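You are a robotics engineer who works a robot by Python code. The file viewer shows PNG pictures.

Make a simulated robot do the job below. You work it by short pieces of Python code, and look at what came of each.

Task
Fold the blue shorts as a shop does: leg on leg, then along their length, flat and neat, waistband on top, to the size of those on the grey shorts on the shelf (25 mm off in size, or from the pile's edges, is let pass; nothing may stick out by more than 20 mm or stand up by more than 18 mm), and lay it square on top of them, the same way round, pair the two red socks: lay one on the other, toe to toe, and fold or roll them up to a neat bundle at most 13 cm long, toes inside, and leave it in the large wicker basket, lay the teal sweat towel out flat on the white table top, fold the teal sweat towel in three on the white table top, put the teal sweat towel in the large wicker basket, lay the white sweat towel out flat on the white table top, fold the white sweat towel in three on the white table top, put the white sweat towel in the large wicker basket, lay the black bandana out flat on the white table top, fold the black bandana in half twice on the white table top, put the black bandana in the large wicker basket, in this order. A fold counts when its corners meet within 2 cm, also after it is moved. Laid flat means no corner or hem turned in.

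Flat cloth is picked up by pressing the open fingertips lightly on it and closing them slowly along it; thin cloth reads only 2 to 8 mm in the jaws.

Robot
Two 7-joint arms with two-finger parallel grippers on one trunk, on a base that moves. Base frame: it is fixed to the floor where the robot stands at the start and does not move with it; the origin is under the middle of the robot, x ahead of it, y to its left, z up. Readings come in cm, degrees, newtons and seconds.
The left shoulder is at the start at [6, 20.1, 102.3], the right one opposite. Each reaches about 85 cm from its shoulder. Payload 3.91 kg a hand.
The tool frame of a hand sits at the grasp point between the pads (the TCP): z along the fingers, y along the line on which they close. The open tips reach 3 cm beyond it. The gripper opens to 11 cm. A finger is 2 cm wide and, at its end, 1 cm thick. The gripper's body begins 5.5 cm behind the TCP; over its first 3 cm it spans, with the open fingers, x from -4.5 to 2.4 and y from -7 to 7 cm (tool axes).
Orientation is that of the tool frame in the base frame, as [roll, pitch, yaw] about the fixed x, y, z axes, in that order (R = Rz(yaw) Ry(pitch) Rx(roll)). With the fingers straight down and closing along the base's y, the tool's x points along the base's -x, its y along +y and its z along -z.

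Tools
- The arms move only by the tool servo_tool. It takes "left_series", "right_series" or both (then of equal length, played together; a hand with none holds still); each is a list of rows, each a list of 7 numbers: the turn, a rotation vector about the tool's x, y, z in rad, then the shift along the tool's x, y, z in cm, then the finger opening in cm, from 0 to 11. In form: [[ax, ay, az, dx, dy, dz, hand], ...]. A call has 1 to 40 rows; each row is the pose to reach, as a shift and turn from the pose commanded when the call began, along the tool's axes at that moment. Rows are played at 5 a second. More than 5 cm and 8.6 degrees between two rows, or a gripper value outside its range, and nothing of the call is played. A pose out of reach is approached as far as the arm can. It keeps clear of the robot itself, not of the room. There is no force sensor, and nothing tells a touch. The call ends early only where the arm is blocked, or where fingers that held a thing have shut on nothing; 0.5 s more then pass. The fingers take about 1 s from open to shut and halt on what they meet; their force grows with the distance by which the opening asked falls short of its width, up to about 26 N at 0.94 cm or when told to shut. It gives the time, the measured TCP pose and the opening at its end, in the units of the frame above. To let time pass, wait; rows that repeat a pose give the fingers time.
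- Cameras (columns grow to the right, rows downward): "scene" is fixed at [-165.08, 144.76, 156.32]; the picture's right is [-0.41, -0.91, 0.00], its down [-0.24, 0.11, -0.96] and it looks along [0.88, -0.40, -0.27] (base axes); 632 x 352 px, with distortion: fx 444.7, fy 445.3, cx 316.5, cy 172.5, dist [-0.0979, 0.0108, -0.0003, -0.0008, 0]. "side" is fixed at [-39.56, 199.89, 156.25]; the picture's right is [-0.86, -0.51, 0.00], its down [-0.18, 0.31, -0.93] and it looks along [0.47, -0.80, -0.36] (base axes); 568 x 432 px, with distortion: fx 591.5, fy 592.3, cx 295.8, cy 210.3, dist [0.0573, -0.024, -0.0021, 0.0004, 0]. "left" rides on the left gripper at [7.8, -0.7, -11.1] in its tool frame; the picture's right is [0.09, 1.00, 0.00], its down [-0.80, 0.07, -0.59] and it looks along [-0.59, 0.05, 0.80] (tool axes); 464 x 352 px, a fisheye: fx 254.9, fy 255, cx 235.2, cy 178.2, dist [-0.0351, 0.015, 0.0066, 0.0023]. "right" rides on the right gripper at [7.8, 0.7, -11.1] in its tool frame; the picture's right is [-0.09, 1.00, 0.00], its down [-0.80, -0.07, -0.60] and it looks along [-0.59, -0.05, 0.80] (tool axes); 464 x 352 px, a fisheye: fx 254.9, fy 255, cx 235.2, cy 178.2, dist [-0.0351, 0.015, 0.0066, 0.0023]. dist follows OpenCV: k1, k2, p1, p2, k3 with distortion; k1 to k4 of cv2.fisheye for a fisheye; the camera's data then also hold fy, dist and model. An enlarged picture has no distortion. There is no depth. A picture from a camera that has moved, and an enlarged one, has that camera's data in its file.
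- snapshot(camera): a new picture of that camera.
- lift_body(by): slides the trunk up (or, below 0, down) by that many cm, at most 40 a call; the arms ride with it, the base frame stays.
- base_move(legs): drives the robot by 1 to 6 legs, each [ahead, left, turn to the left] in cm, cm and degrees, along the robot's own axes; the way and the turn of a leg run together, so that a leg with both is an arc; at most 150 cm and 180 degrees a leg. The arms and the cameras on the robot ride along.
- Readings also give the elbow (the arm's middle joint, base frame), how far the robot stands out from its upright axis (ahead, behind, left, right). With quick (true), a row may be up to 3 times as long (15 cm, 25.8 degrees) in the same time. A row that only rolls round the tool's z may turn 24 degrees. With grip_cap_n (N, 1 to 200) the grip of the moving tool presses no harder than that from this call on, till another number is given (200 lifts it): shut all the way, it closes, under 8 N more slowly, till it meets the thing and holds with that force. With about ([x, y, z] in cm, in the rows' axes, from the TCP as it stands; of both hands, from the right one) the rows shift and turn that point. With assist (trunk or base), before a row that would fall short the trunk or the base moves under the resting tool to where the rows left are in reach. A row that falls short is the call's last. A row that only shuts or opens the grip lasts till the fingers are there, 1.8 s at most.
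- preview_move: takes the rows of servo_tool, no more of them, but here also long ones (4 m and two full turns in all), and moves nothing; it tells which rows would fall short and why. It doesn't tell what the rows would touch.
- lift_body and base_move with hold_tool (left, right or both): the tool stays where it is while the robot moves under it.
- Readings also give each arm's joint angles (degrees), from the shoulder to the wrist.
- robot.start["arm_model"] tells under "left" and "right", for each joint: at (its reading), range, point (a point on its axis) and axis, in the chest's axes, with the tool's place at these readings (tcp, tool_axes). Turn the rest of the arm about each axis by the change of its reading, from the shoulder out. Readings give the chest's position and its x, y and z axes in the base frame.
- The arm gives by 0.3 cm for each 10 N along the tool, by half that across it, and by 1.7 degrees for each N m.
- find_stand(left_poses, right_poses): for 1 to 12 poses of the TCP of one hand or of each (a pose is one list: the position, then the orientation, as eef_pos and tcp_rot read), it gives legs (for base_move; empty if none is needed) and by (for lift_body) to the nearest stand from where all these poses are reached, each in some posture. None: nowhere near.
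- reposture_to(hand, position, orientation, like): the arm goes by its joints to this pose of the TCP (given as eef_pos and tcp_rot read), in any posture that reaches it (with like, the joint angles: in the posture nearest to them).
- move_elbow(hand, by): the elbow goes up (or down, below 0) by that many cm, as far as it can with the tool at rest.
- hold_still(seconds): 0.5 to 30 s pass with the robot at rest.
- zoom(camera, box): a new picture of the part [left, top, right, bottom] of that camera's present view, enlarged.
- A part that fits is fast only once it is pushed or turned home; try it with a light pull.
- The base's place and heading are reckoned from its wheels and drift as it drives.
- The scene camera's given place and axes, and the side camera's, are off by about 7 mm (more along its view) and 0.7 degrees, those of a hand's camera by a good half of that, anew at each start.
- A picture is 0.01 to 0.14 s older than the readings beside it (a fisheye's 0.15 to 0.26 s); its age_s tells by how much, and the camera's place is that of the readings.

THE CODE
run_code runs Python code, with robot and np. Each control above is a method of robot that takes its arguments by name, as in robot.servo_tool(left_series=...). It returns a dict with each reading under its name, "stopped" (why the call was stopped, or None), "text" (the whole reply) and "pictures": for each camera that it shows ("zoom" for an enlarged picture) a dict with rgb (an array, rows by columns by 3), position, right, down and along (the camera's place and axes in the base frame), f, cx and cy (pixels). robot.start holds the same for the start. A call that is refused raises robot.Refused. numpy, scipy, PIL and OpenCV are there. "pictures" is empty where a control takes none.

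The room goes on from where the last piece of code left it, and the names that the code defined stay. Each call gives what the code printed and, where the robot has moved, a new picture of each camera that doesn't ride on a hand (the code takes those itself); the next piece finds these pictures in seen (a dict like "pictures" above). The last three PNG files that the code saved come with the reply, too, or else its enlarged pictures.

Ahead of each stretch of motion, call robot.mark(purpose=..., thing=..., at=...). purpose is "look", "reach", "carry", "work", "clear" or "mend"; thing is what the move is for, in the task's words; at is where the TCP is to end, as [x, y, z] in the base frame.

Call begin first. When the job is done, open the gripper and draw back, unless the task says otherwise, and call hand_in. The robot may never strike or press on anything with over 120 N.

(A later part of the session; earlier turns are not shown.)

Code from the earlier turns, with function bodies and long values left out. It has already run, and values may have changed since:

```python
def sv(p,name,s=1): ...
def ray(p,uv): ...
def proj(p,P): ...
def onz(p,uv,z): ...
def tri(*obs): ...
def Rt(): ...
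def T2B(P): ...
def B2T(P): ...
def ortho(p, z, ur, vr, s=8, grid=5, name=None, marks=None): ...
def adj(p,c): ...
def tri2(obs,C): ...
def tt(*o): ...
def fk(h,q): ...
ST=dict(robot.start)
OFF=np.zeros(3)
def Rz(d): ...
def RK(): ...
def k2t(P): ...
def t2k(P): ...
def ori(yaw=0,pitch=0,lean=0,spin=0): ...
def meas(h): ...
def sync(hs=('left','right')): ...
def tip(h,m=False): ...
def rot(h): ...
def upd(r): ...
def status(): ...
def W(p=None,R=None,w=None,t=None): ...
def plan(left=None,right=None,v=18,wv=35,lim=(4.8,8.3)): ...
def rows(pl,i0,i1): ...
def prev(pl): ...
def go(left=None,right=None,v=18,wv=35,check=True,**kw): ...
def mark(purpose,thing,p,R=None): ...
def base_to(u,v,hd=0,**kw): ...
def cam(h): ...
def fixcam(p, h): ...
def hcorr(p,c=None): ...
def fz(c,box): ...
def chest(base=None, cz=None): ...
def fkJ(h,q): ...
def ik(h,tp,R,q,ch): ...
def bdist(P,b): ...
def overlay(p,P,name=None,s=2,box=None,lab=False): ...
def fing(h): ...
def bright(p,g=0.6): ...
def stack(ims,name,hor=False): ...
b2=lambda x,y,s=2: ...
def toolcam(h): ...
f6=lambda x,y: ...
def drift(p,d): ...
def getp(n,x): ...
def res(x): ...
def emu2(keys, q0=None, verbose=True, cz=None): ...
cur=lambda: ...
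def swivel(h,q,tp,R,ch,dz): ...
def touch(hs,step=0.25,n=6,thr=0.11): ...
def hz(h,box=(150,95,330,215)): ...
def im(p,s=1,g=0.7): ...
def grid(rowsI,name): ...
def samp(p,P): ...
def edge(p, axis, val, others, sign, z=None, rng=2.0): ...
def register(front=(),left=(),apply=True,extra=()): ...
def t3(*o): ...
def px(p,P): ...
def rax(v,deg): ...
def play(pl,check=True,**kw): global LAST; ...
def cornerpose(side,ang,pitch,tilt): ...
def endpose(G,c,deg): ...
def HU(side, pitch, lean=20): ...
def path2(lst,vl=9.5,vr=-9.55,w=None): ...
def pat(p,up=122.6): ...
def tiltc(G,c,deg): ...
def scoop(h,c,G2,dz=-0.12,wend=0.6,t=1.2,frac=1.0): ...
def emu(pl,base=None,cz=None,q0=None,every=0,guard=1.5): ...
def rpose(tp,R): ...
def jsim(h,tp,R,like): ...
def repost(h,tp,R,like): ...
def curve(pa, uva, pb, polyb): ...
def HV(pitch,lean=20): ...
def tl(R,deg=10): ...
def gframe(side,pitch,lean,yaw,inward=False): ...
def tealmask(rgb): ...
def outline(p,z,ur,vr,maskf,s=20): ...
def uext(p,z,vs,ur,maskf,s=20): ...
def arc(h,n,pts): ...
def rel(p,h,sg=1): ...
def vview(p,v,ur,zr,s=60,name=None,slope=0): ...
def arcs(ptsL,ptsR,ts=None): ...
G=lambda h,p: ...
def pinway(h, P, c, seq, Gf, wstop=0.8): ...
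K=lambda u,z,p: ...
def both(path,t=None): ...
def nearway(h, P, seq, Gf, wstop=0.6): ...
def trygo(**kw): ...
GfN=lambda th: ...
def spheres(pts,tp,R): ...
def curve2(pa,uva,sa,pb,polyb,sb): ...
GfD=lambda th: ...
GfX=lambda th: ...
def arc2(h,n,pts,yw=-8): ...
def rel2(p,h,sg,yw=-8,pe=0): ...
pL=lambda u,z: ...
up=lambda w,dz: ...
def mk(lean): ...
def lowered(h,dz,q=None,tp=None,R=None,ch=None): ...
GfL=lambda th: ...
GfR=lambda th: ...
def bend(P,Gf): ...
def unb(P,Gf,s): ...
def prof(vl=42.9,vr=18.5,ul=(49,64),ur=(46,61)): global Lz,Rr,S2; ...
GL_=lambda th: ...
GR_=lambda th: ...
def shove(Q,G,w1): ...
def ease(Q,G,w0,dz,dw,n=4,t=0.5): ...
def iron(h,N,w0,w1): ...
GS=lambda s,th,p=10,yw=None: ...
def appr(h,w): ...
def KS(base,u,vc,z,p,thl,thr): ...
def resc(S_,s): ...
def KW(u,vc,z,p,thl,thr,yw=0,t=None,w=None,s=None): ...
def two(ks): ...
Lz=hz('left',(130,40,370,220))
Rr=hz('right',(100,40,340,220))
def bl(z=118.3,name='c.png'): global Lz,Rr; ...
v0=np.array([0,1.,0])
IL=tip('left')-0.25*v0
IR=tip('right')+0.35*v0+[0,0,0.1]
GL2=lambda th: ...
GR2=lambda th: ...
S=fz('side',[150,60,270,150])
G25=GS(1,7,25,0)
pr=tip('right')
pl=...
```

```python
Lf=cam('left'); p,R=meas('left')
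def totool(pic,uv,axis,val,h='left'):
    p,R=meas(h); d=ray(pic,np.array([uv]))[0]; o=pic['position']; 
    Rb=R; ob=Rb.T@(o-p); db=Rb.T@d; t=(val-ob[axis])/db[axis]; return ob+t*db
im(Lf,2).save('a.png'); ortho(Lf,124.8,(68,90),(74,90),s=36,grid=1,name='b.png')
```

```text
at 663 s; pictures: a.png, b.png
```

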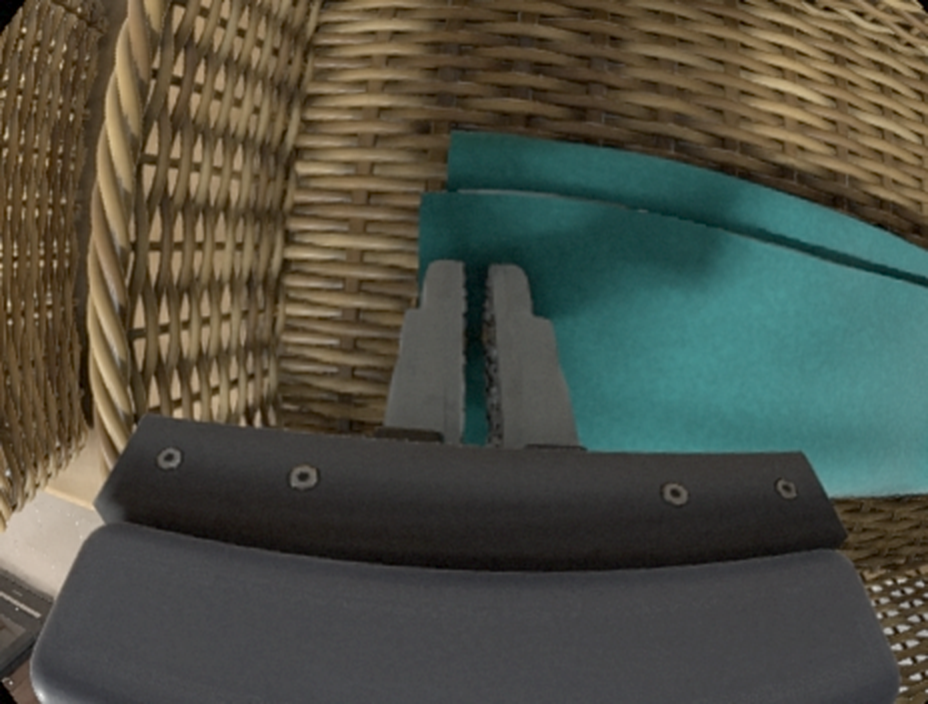

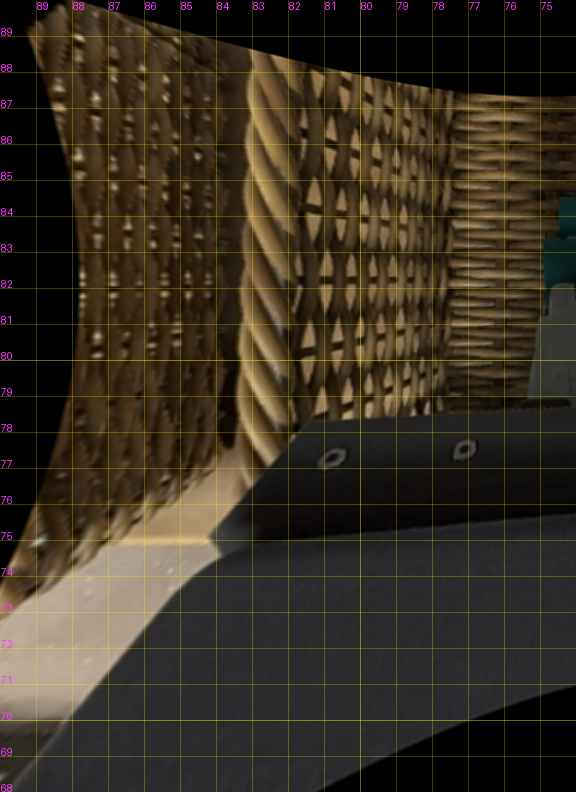

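```python
GP=lambda th:GS(1,th,23.5,0); P=np.array([81.0,73.2,118.3])
w0=pinway(None,P,v0,[(-5,3.1,None)],GP)[0]
pl=plan(left=[W([79.8,73.7,118.35],GS(1,7,23.5,0),t=1.0),W([79.8,73.7,120.2],None,1.2,0.6),W(w0['p']+[0,0,1.9],w0['R'],3.1,0.9)],v=6); emu(pl,guard=-1)
play(pl); status(); L1=hz('left',(150,60,330,195)); R1=hz('right',(0,90,160,210))
stack([im(L1,1.5),im(R1,1.5)],'b.png',hor=True); ortho(L1,118.0,(72,90),(66,82),s=45,grid=1,name='c.png')
```

```text
left rows 15 q [  -4.   59.   47.   25.  -62.   85. -162.] elbow [ 43.  85. 131.] wrist [ 72.  77. 142.] err 0.03 {'bfront': 2.4, 'bleft': 0.7}
arm-arm 6.4
t 666.8 base [ 8.1  61.06] -0.12 chest z 114.41
  left tip [ 81.01  74.79 120.08] dev [0.01 0.04 0.02] 0.37 w 3.12 elbow [ 43.05  85.52 131.6 ] q [-4.1, 58.7, 45.9, 26.0, -61.3, 84.7, -161.7]
  right tip [ 78.48  53.97 124.03] dev [-0.02 -0.03  0.03] 0.22 w 3.25 elbow [ 41.79  37.32 133.6 ] q [-6.2, 55.1, 51.1, 32.8, -62.2, 83.7, -151.9]
at 667 s; pictures: scene, side, b.png, c.png
```

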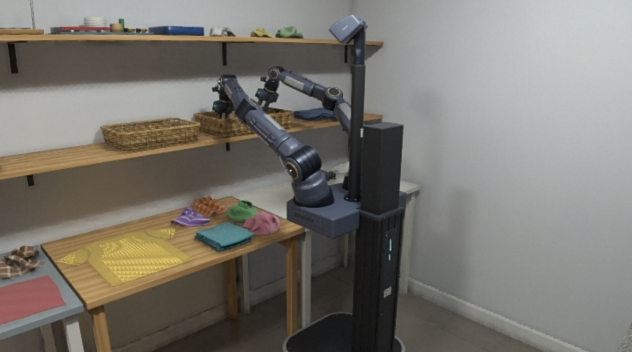

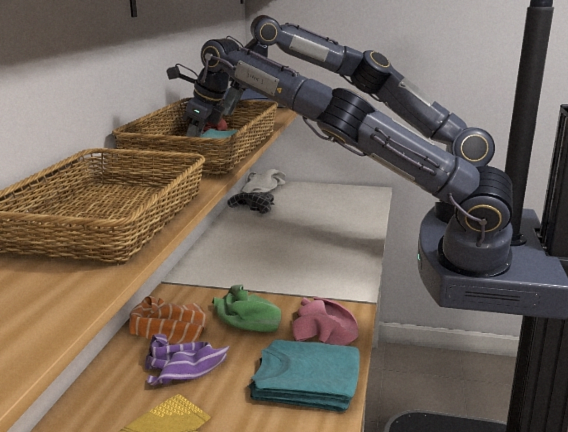

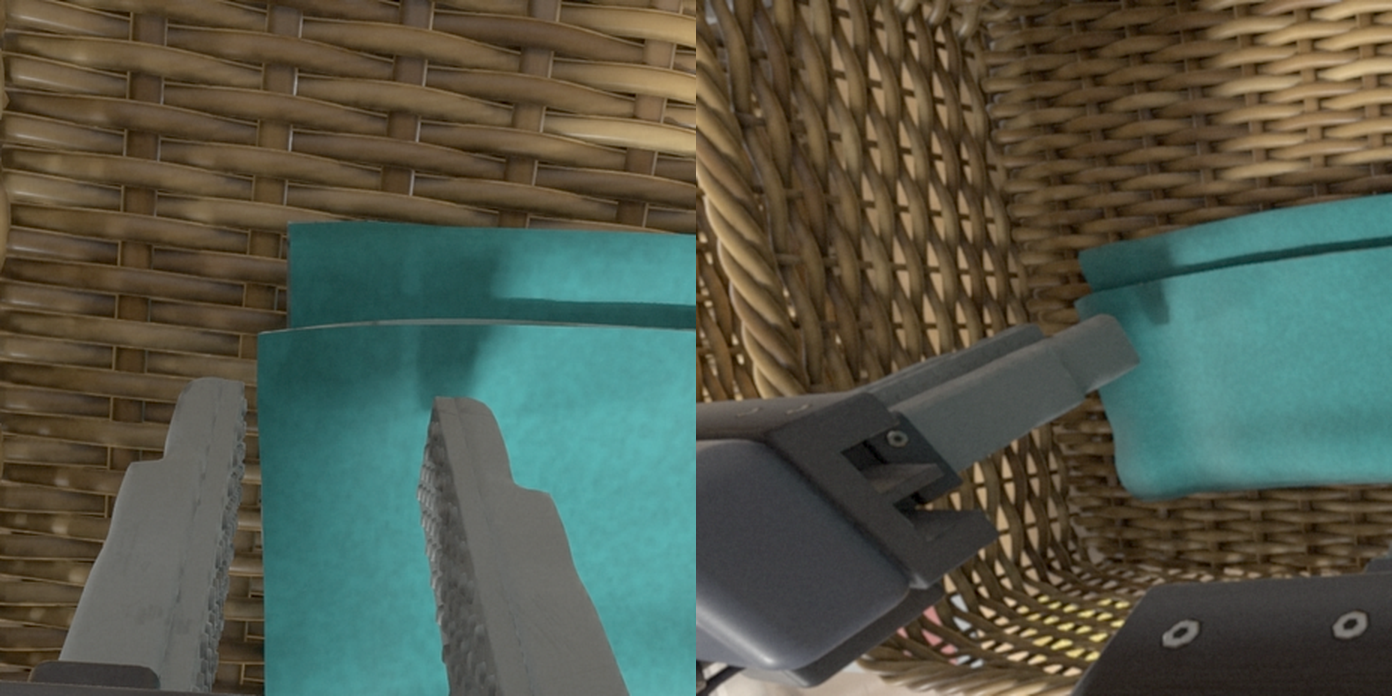

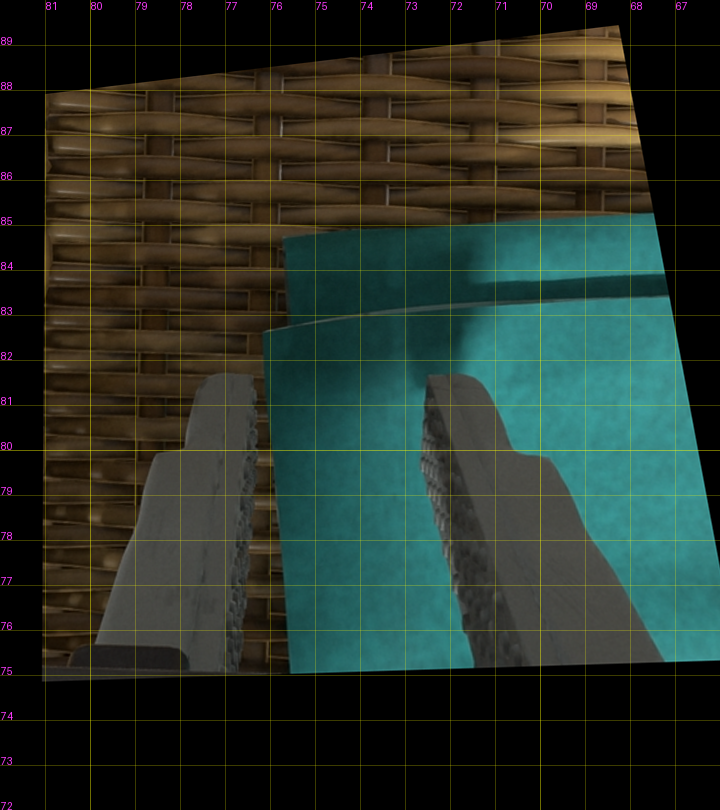

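```python
print('X2L',t3((L1,b2(258,335,1.5)),(R1,b2(380,299,1.5)))); print('crease',t3((L1,b2(289,224,1.5)),(R1,b2(384,252,1.5))))
print('edge',curve2(R1,(418,440),1.5,L1,[(258,335),(262,520),(266,694)],1.5))
print('tipcorner',t3((L1,b2(436,398,1.5)),(R1,b2(405,314,1.5))), tip('left',True)+rot('left')@[1,1.55,0])
```

```text
X2L (array([ 82.72,  76.17, 118.78]), [0.14, 0.14])
crease (array([ 84.68,  75.73, 118.55]), [0.04, 0.04])
edge (array([ 76.91,  75.71, 118.79]), 0.0)
tipcorner (array([ 81.84,  73.08, 120.47]), [0.09, 0.09]) [ 81.92  73.28 120.62]
at 667 s; pictures: none, as the robot has not moved
```

```python
P=np.array([80.9,73.35,118.25])
pl=plan(left=pinway(None,P,v0,[(0,3.25,0.9),(1,2.45,0.5),(11,1.9,0.6),(10,1.2,0.4),(6,0.6,0.4),(6,0,0.5)],GP,wstop=0.5),v=6); emu(pl,guard=-1)
play(pl); status(); L1=hz('left',(150,60,330,195)); R1=hz('right',(0,90,160,210))
stack([im(L1,1.5),im(R1,1.5)],'b.png',hor=True); ortho(L1,118.3,(72,90),(66,82),s=45,grid=1,name='c.png')
```

```text
left rows 19 q [  -9.   61.   40.   27.  -68.   86. -161.] elbow [ 44.  83. 131.] wrist [ 72.  71. 140.] err 0.03 {'bfront': 2.7, 'bleft': -0.4}
arm-arm 6.0
t 671.6 base [ 8.1  61.06] -0.12 chest z 114.41
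  left tip [ 80.84  73.62 118.36] dev [-0.06  0.02  0.08] 0.21 w 0.28 elbow [ 43.3   82.62 131.6 ] q [-9.2, 60.7, 39.3, 27.1, -66.7, 85.6, -160.2]
  right tip [ 78.45  54.   124.05] dev [-0.05 -0.    0.05] 0.22 w 3.25 elbow [ 41.79  37.32 133.6 ] q [-6.2, 55.1, 51.1, 32.9, -62.2, 83.7, -151.8]
at 672 s; pictures: scene, side, b.png, c.png
```

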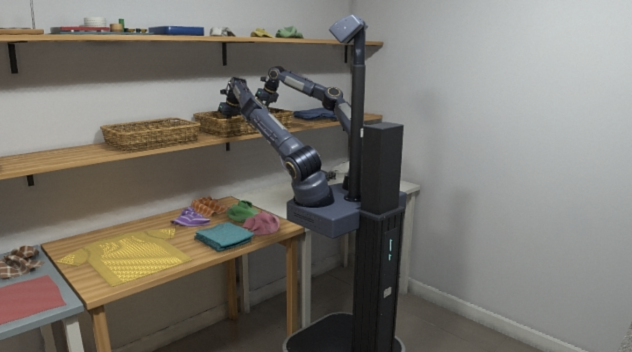

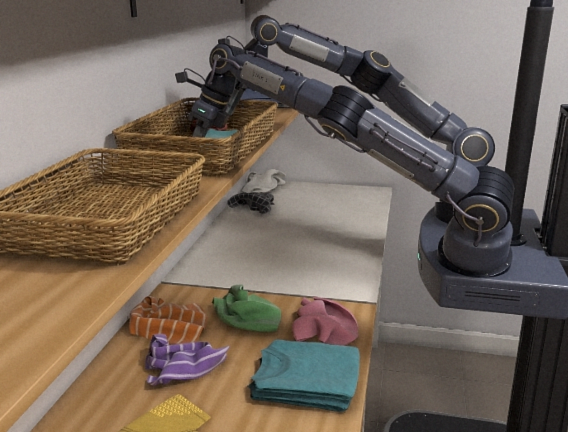

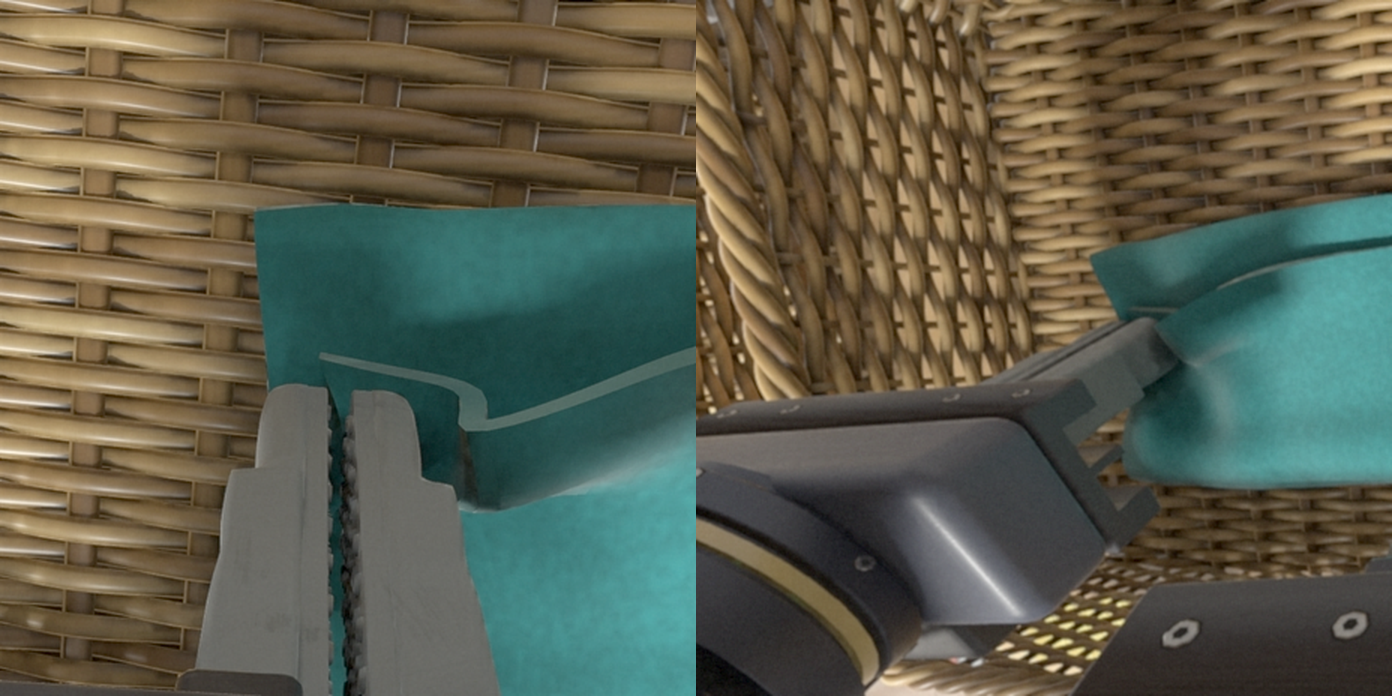

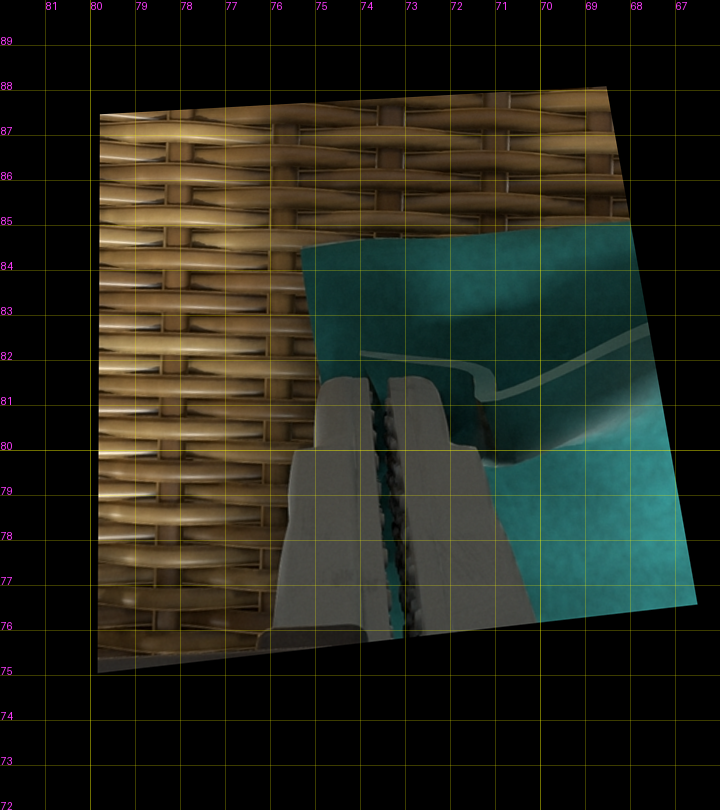

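```python
pl=plan(left=[W([81.1,73.9,119.5],GS(1,4,25,0),t=0.6),W([82.0,75.0,119.6],GS(1,0,27.5,0),t=0.8),W([82.45,75.2,119.2],GS(1,-3,28,0),t=0.6)],v=6); emu(pl,guard=-1)
mark('mend','teal sweat towel',[82.45,75.2,119.2])
try: play(pl)
except RuntimeError as e: print(e)
status(); L1=hz('left',(150,60,330,195)); R1=hz('right',(0,90,160,210))
stack([im(L1,1.5),im(R1,1.5)],'b.png',hor=True); ortho(L1,118.5,(72,90),(66,82),s=45,grid=1,name='c.png')
```

```text
left rows 12 q [  -2.   58.   44.   31.  -62.   78. -160.] elbow [ 43.  86. 132.] wrist [ 71.  76. 140.] err 0.01 {'bfront': 2.9, 'bleft': -0.4}
arm-arm 7.3
t 674.3 base [ 8.1  61.06] -0.12 chest z 114.42
  left tip [ 82.4   75.22 119.22] dev [-0.05  0.02  0.02] 0.38 w 0.26 elbow [ 42.86  86.67 131.6 ] q [-2.0, 58.0, 46.1, 31.6, -64.5, 78.6, -159.3]
  right tip [ 78.45  54.01 124.05] dev [-0.05  0.01  0.05] 0.22 w 3.25 elbow [ 41.68  37.36 133.6 ] q [-6.2, 55.1, 51.1, 32.9, -62.2, 83.7, -151.8]
at 674 s; pictures: scene, side, b.png, c.png
```

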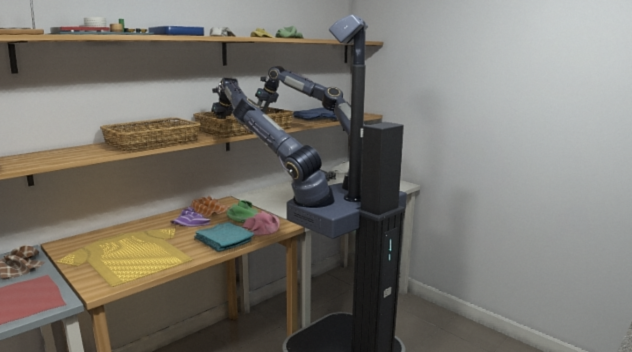

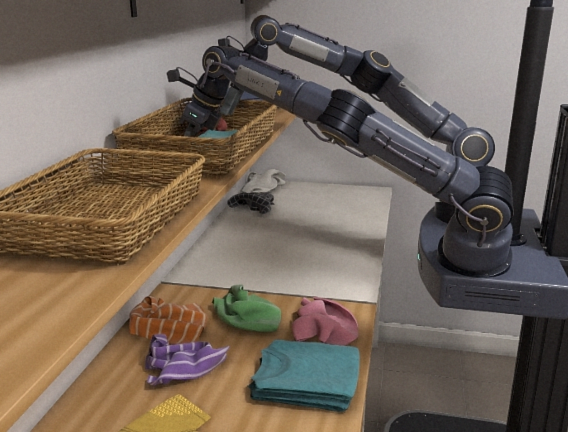

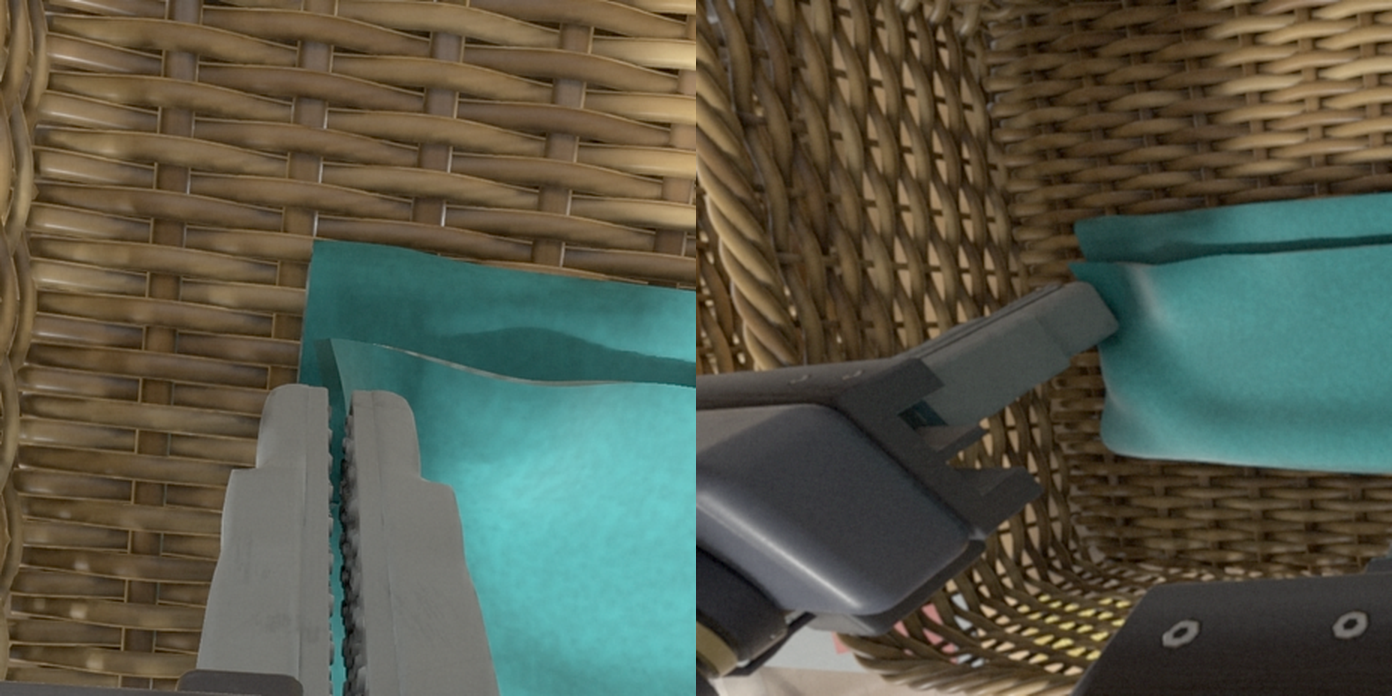

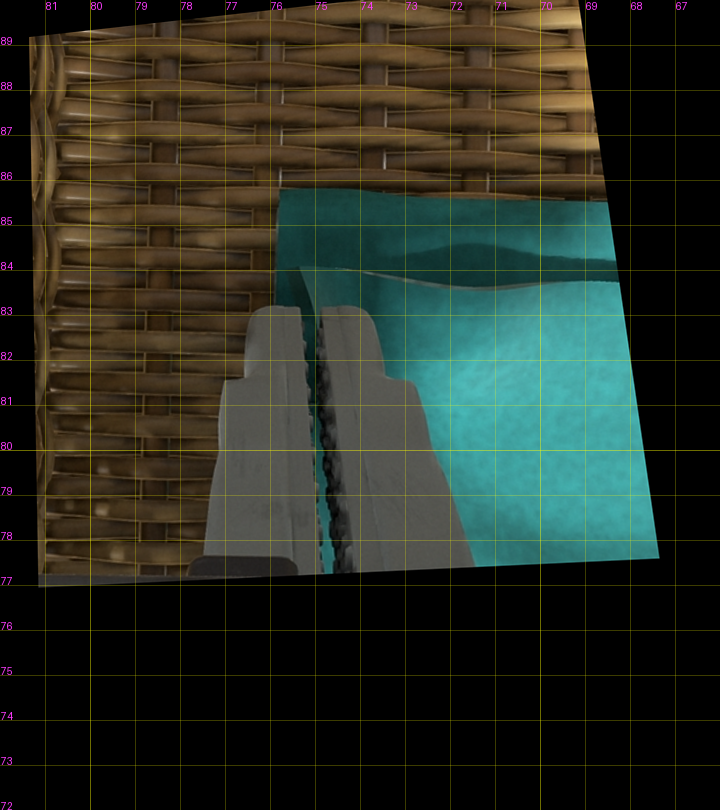

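```python
pl=plan(left=[W([82.6,75.2,118.8],GS(1,0,28,0),t=0.4),W([82.6,75.6,119.0],GS(1,4,28,0),1.8,0.6),W([82.2,75.2,120.6],None,2.4,0.5),W([79.8,73.5,124.3],GS(1,0,29,0),3.2,0.8)],v=6); emu(pl,guard=-1)
mark('clear','teal sweat towel',[79.8,73.5,124.3])
try: play(pl)
except RuntimeError as e: print(e)
status(); L1=hz('left',(150,70,370,235)); R1=hz('right',(0,90,160,210)); Rr=hz('right',(100,60,340,240))
stack([im(L1,1.5),im(R1,1.5)],'b.png',hor=True); stack([ortho(L1,118.5,(70,90),(64,80),s=36,grid=1),ortho(Rr,118.5,(70,90),(48,64),s=36,grid=1)],'c.png',hor=True)
```

```text
left rows 14 q [  -6.   54.   45.   32.  -66.   83. -158.] elbow [ 42.  85. 134.] wrist [ 68.  73. 145.] err 0.02 {'bfront': 2.5, 'bleft': -0.4}
arm-arm 6.3
t 677.5 base [ 8.1  61.06] -0.12 chest z 114.42
  left tip [ 79.75  73.52 124.32] dev [-0.05  0.02  0.02] 0.27 w 3.16 elbow [ 41.17  85.4  134.4 ] q [-6.6, 53.4, 43.9, 32.7, -64.9, 83.1, -157.4]
  right tip [ 78.46  54.   124.04] dev [-0.04  0.    0.04] 0.22 w 3.25 elbow [ 41.78  37.32 133.6 ] q [-6.2, 55.1, 51.1, 32.9, -62.2, 83.7, -151.8]
at 677 s; pictures: scene, side, b.png, c.png
```

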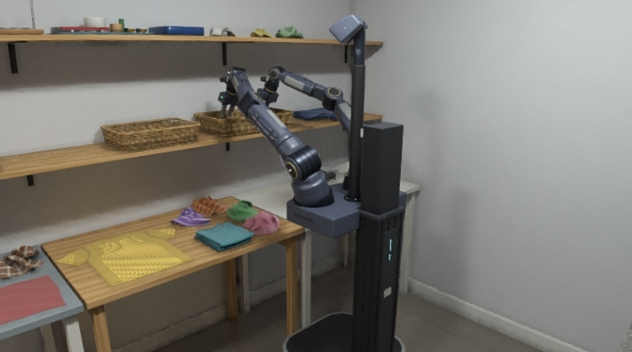

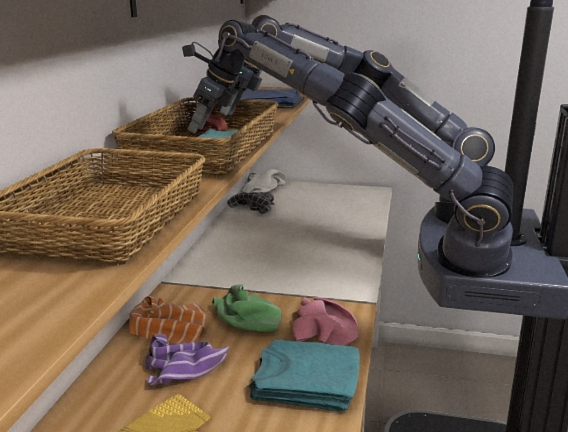

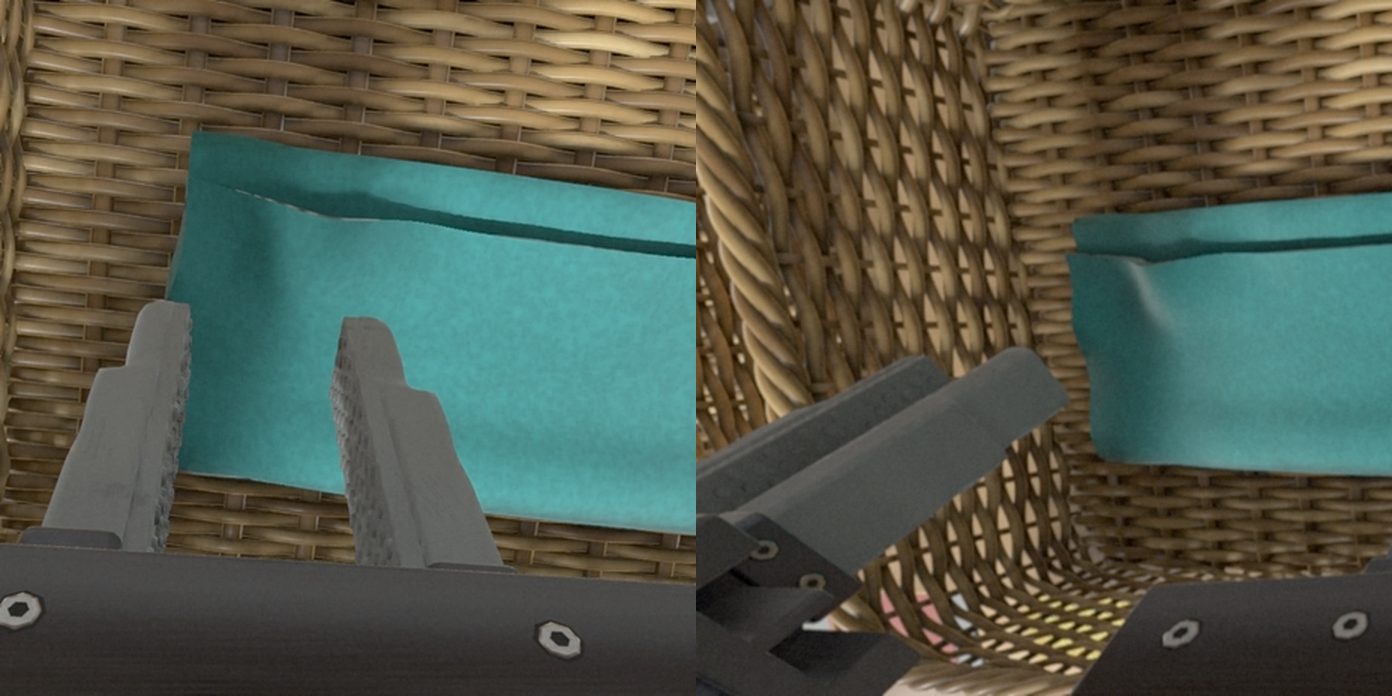

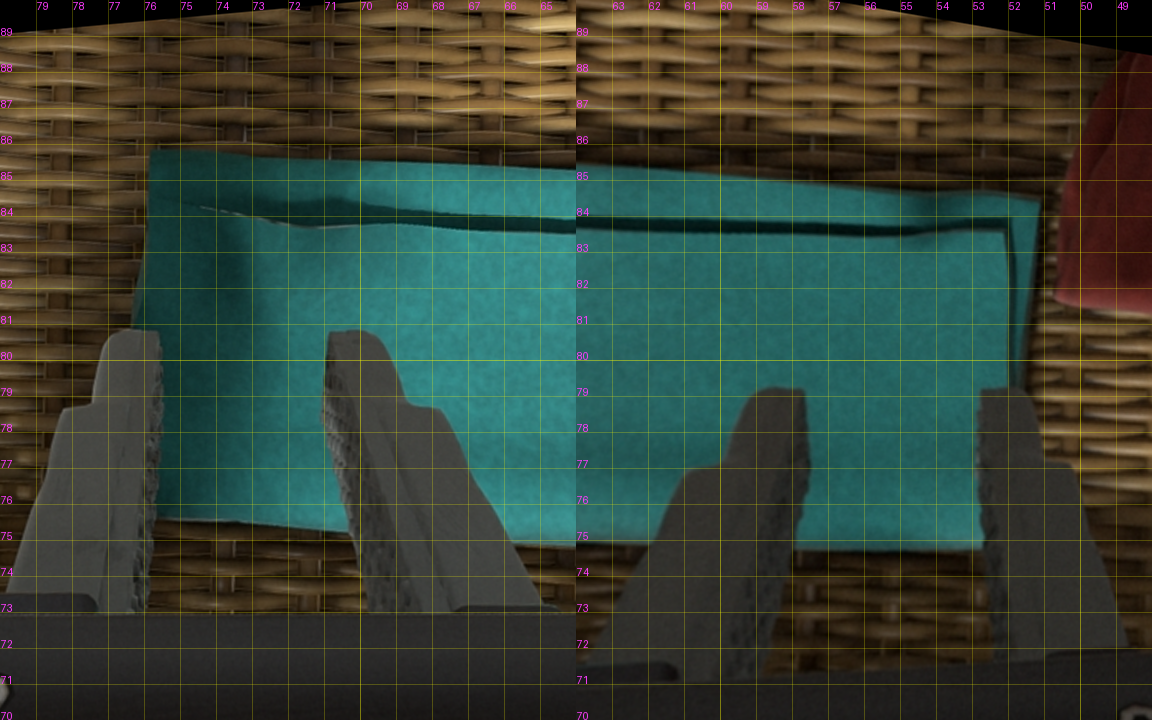

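```python
S=fz('side',[222,162,302,218]); im(S,2).save('a.png'); C=fz('scene',[310,150,370,195]); im(C,2).save('b.png')
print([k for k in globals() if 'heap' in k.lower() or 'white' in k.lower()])
```

```text
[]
at 677 s; pictures: a.png, b.png
```

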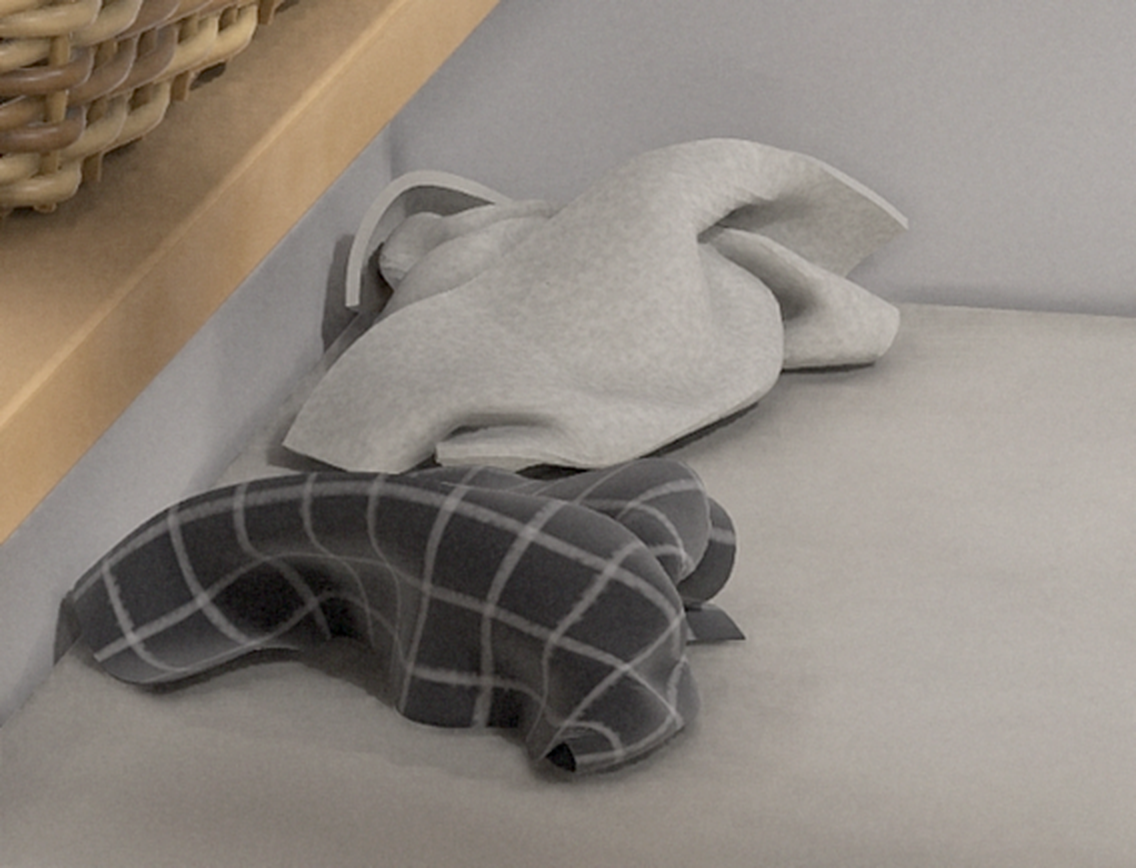

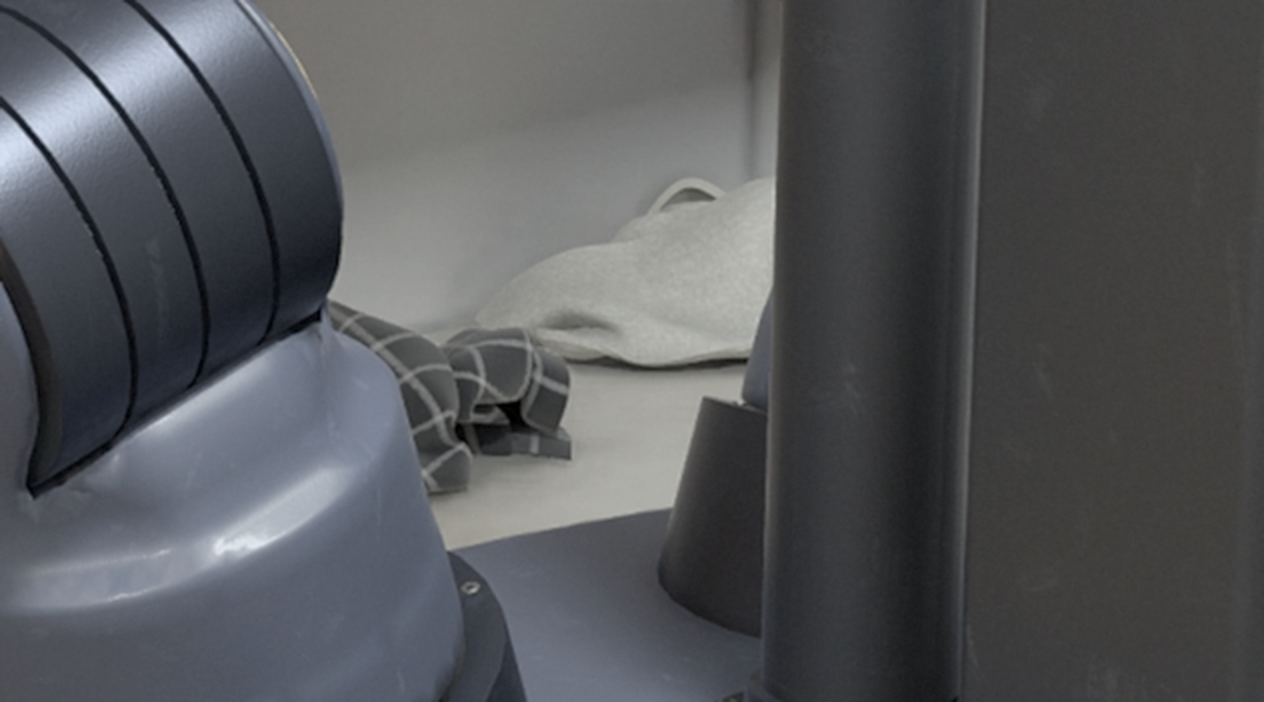

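```python
pl=plan(left=[W([76,74,129.5],GS(1,-5,33,0)),W([64,76,131],GS(1,-10,32,0)),W([54,79,127],GS(1,-12,28,0))],right=[W([75.5,53.5,129.5],GS(-1,-10,33,0)),W([64,51,131],GS(-1,-10,32,0)),W([54,47,127],GS(-1,-8,28,0))],v=16); emu(pl)
mark('clear','teal sweat towel',[54,79,127]); play(pl)
mark('reach','white sweat towel',[59,8,115]); base_to(8.2,40,0) if False else None
b=ST['robot x, y, heading']; print(b)
def base_path(pts):
    b=np.array(ST['robot x, y, heading'],float); legs=[]; cur=b[:2]; hd=b[2]
    for u,v,h_ in pts:
        g=t2k([u,v,0])[:2]; dth=h_+20-OFF[2]-hd; d=(Rz(-hd)@[*(g-cur),0])[:2]; th=np.radians(dth)
        if abs(th)>1e-4: d=np.linalg.solve(np.array([[np.sin(th)/th,-(1-np.cos(th))/th],[(1-np.cos(th))/th,np.sin(th)/th]]),d)
        legs.append([float(d[0]),float(d[1]),float(dth)]); cur=g; hd+=dth
    r=robot.base_move(legs=legs); upd(r); sync(); return r
r=base_path([(7.5,22,0)]); print(r['stopped'])
upd(robot.lift_body(by=-11.9)); sync(); status()
C=fz('scene',[310,150,370,195]); im(C,2).save('b.png'); Rf=cam('right'); Lf=cam('left'); stack([im(Lf,1.5),im(Rf,1.5)],'a.png',hor=True)
```

```text
left rows 12 q [  46.   -4.   61.   96.  -12.   61. -163.] elbow [ 13.  91. 147.] wrist [ 43.  83. 147.] err 0.01 {'upper': 4.5, 'bfront': 6.2, 'bleft': 6.1}
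right rows 12 q [  38.    4.   68.   95.  -30.   66. -146.] elbow [ 16.  28. 146.] wrist [ 43.  44. 148.] err 0.01 {'upper': 4.9, 'bfront': 5.4, 'bright': 7.5}
arm-arm 6.5
[-14.44, 59.52, 21.4]
None
t 685.8 base [ 8.04 23.17] 0.28 chest z 102.52
  left tip [ 53.37  41.   115.27] dev [0. 0. 0.] 0.0 w 3.16 elbow [ 11.99  53.37 134.7 ] q [44.1, -3.6, 59.7, 95.7, -13.4, 61.2, -161.7]
  right tip [ 53.54   9.1  115.23] dev [0. 0. 0.] 0.0 w 3.25 elbow [ 15.58  -9.75 133.8 ] q [37.0, 3.4, 66.5, 95.1, -28.9, 65.7, -146.2]
at 686 s; pictures: scene, side, b.png, a.png
```

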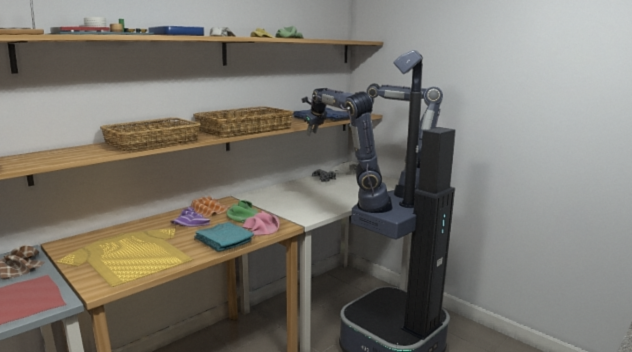

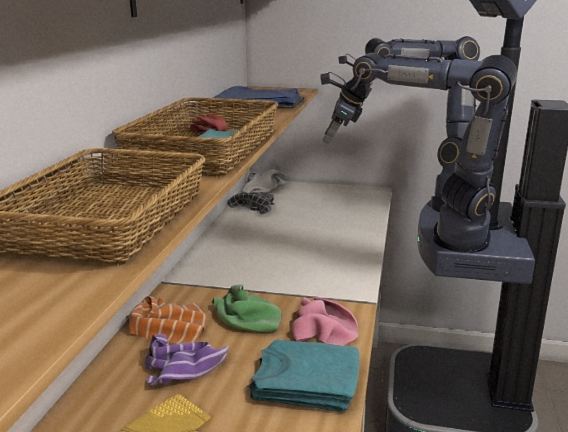

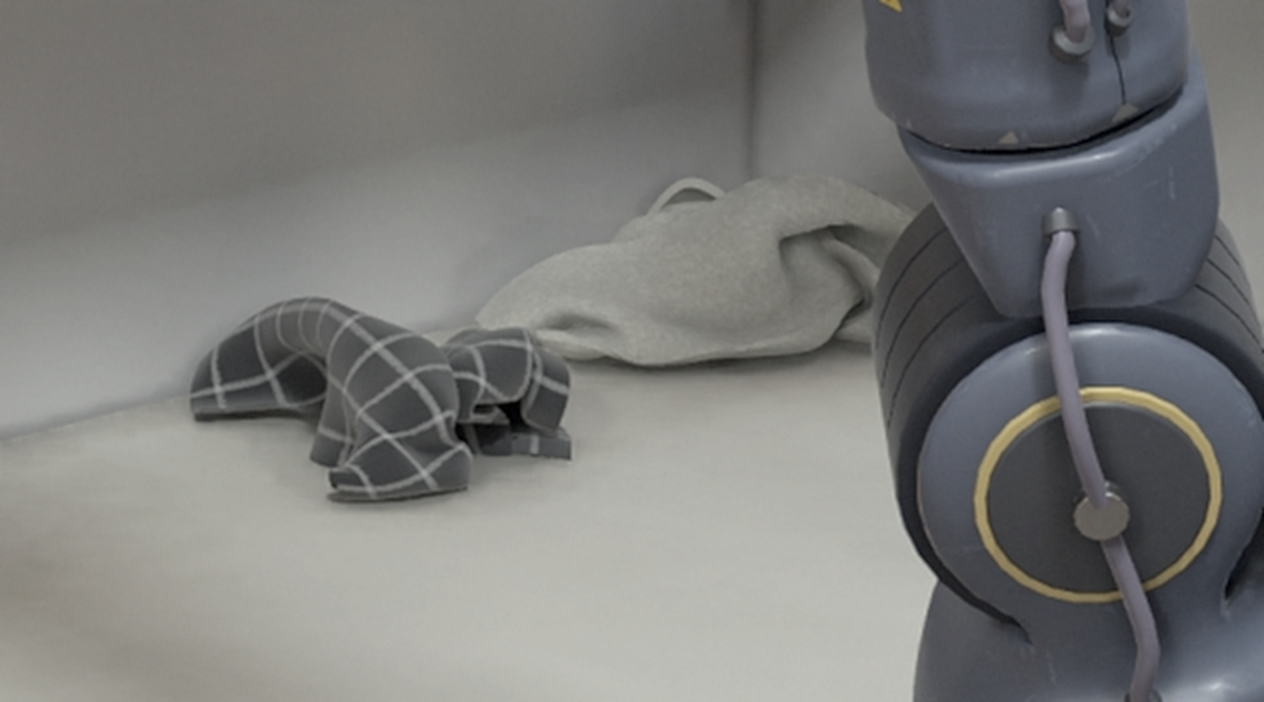

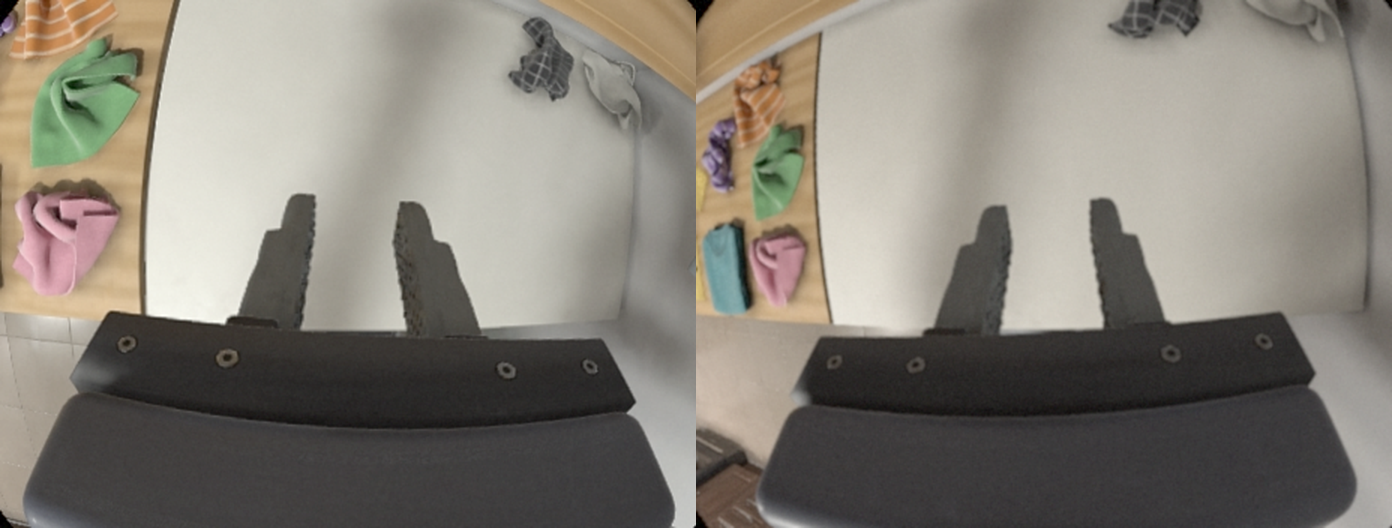

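```python
L=hz('left',(60,0,330,235))
e1=edge(L,0,35.9,[58,55,52,49],1); e2=edge(L,1,60.7,[39,43,47,51,55,59,63,67,71],-1,rng=2.0); Rz1=hz('right',(240,60,464,240)); e3=edge(Rz1,0,35.9,[-5,-10,-15,-20,-25,-30],1)
print(e1.round(2).T,e2.round(2).T,e3.round(2).T); register([e1,e3],[e2]); status()
Lh=hz('left',(365,15,455,105)); Rh=hz('right',(340,0,450,60)); im(Lh,2).save('a.png'); im(Rh,2).save('b.png')
```

```text
[[58.   55.   52.   49.  ]
 [36.5  36.35 36.2  36.05]
 [25.61 24.89 23.79 11.17]] [[39.   43.   47.   51.   55.   59.   63.   67.   71.  ]
 [61.25 61.3  61.3  61.3  61.35 61.35 61.35 61.4  61.4 ]
 [17.96 27.95 16.43 16.71 17.74 17.66 24.05 23.65 21.5 ]] [[ -5.   -10.   -15.   -20.   -25.   -30.  ]
 [ 36.7   36.95  37.2   37.1   37.45  37.05]
 [ 13.29  12.2    9.68   3.69   0.35   0.3 ]]
delta [-0.95 -0.08] -0.56 res [ 0.25  0.07 -0.11 -0.29 -0.17  0.03  0.23  0.07  0.08  0.04  0.01  0.02 -0.02 -0.06 -0.05 -0.09 -0.  ]
t 685.8 base [ 7.32 23.02] -0.28 chest z 102.52
  left tip [ 52.82  40.4  115.27] dev [0. 0. 0.] 0.0 w 3.16 elbow [ 11.56  53.18 134.7 ] q [44.1, -3.6, 59.7, 95.7, -13.4, 61.2, -161.7]
  right tip [ 52.67   8.5  115.23] dev [0. 0. 0.] 0.0 w 3.25 elbow [ 14.54  -9.97 133.8 ] q [37.0, 3.4, 66.5, 95.1, -28.9, 65.7, -146.2]
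at 686 s; pictures: a.png, b.png
```

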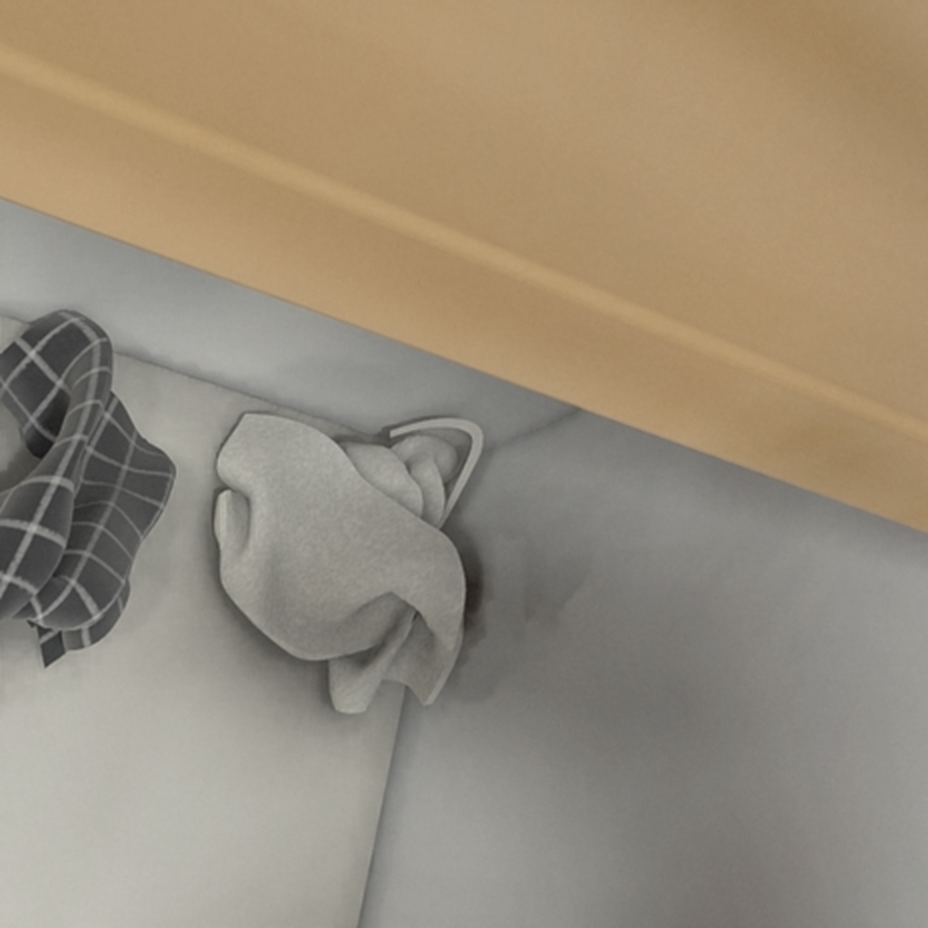

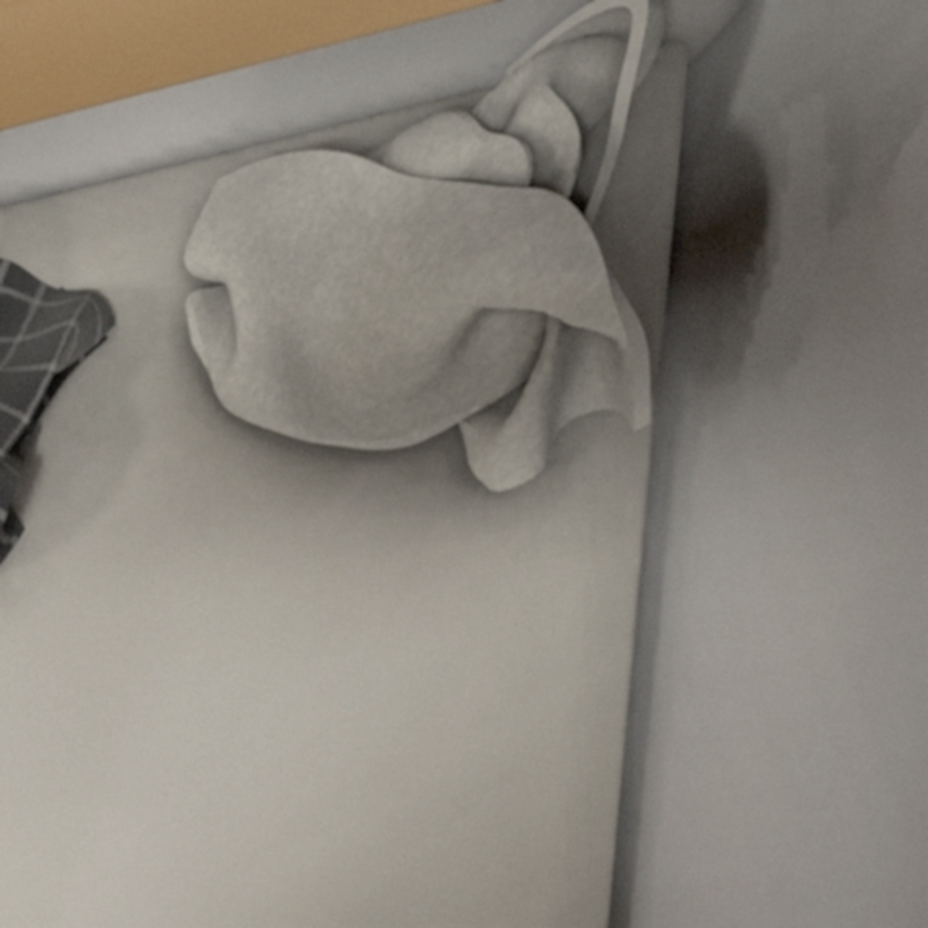

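```python
S=fz('side',[222,162,302,218])
for n,s,l,r in [('A',(285,445),(243,413),(218,180)),('B',(437,452),(217,495),(187,297)),('C',(907,225),(430,703),(640,430)),('D',(350,305),(390,433),(505,72)),('fold',(895,330),(348,712),(500,490))]:
    print(n,t3((S,b2(*s)),(Lh,b2(*l)),(Rh,b2(*r))))
stack([ortho(Rh,77,(76,100),(-40,-8),s=26,grid=2),ortho(Lh,77,(76,100),(-40,-8),s=26,grid=2)],'a.png')
S2=fz('side',[238,180,280,198]); im(S2,2).save('b.png'); L2=hz('left',(378,45,408,80)); im(L2,2).save('c.png')
```

```text
A (array([ 95.75, -19.16,  75.96]), [0.45, 0.51, 0.08])
B (array([ 90.7 , -17.66,  76.56]), [0.56, 0.64, 0.1])
C (array([ 80.45, -34.94,  78.7 ]), [0.6, 0.38, 0.22])
D (array([ 96.78, -30.38,  76.5 ]), [0.51, 0.53, 0.01])
fold (array([ 80.02, -31.17,  76.61]), [0.63, 0.48, 0.15])
at 686 s; pictures: a.png, b.png, c.png
```

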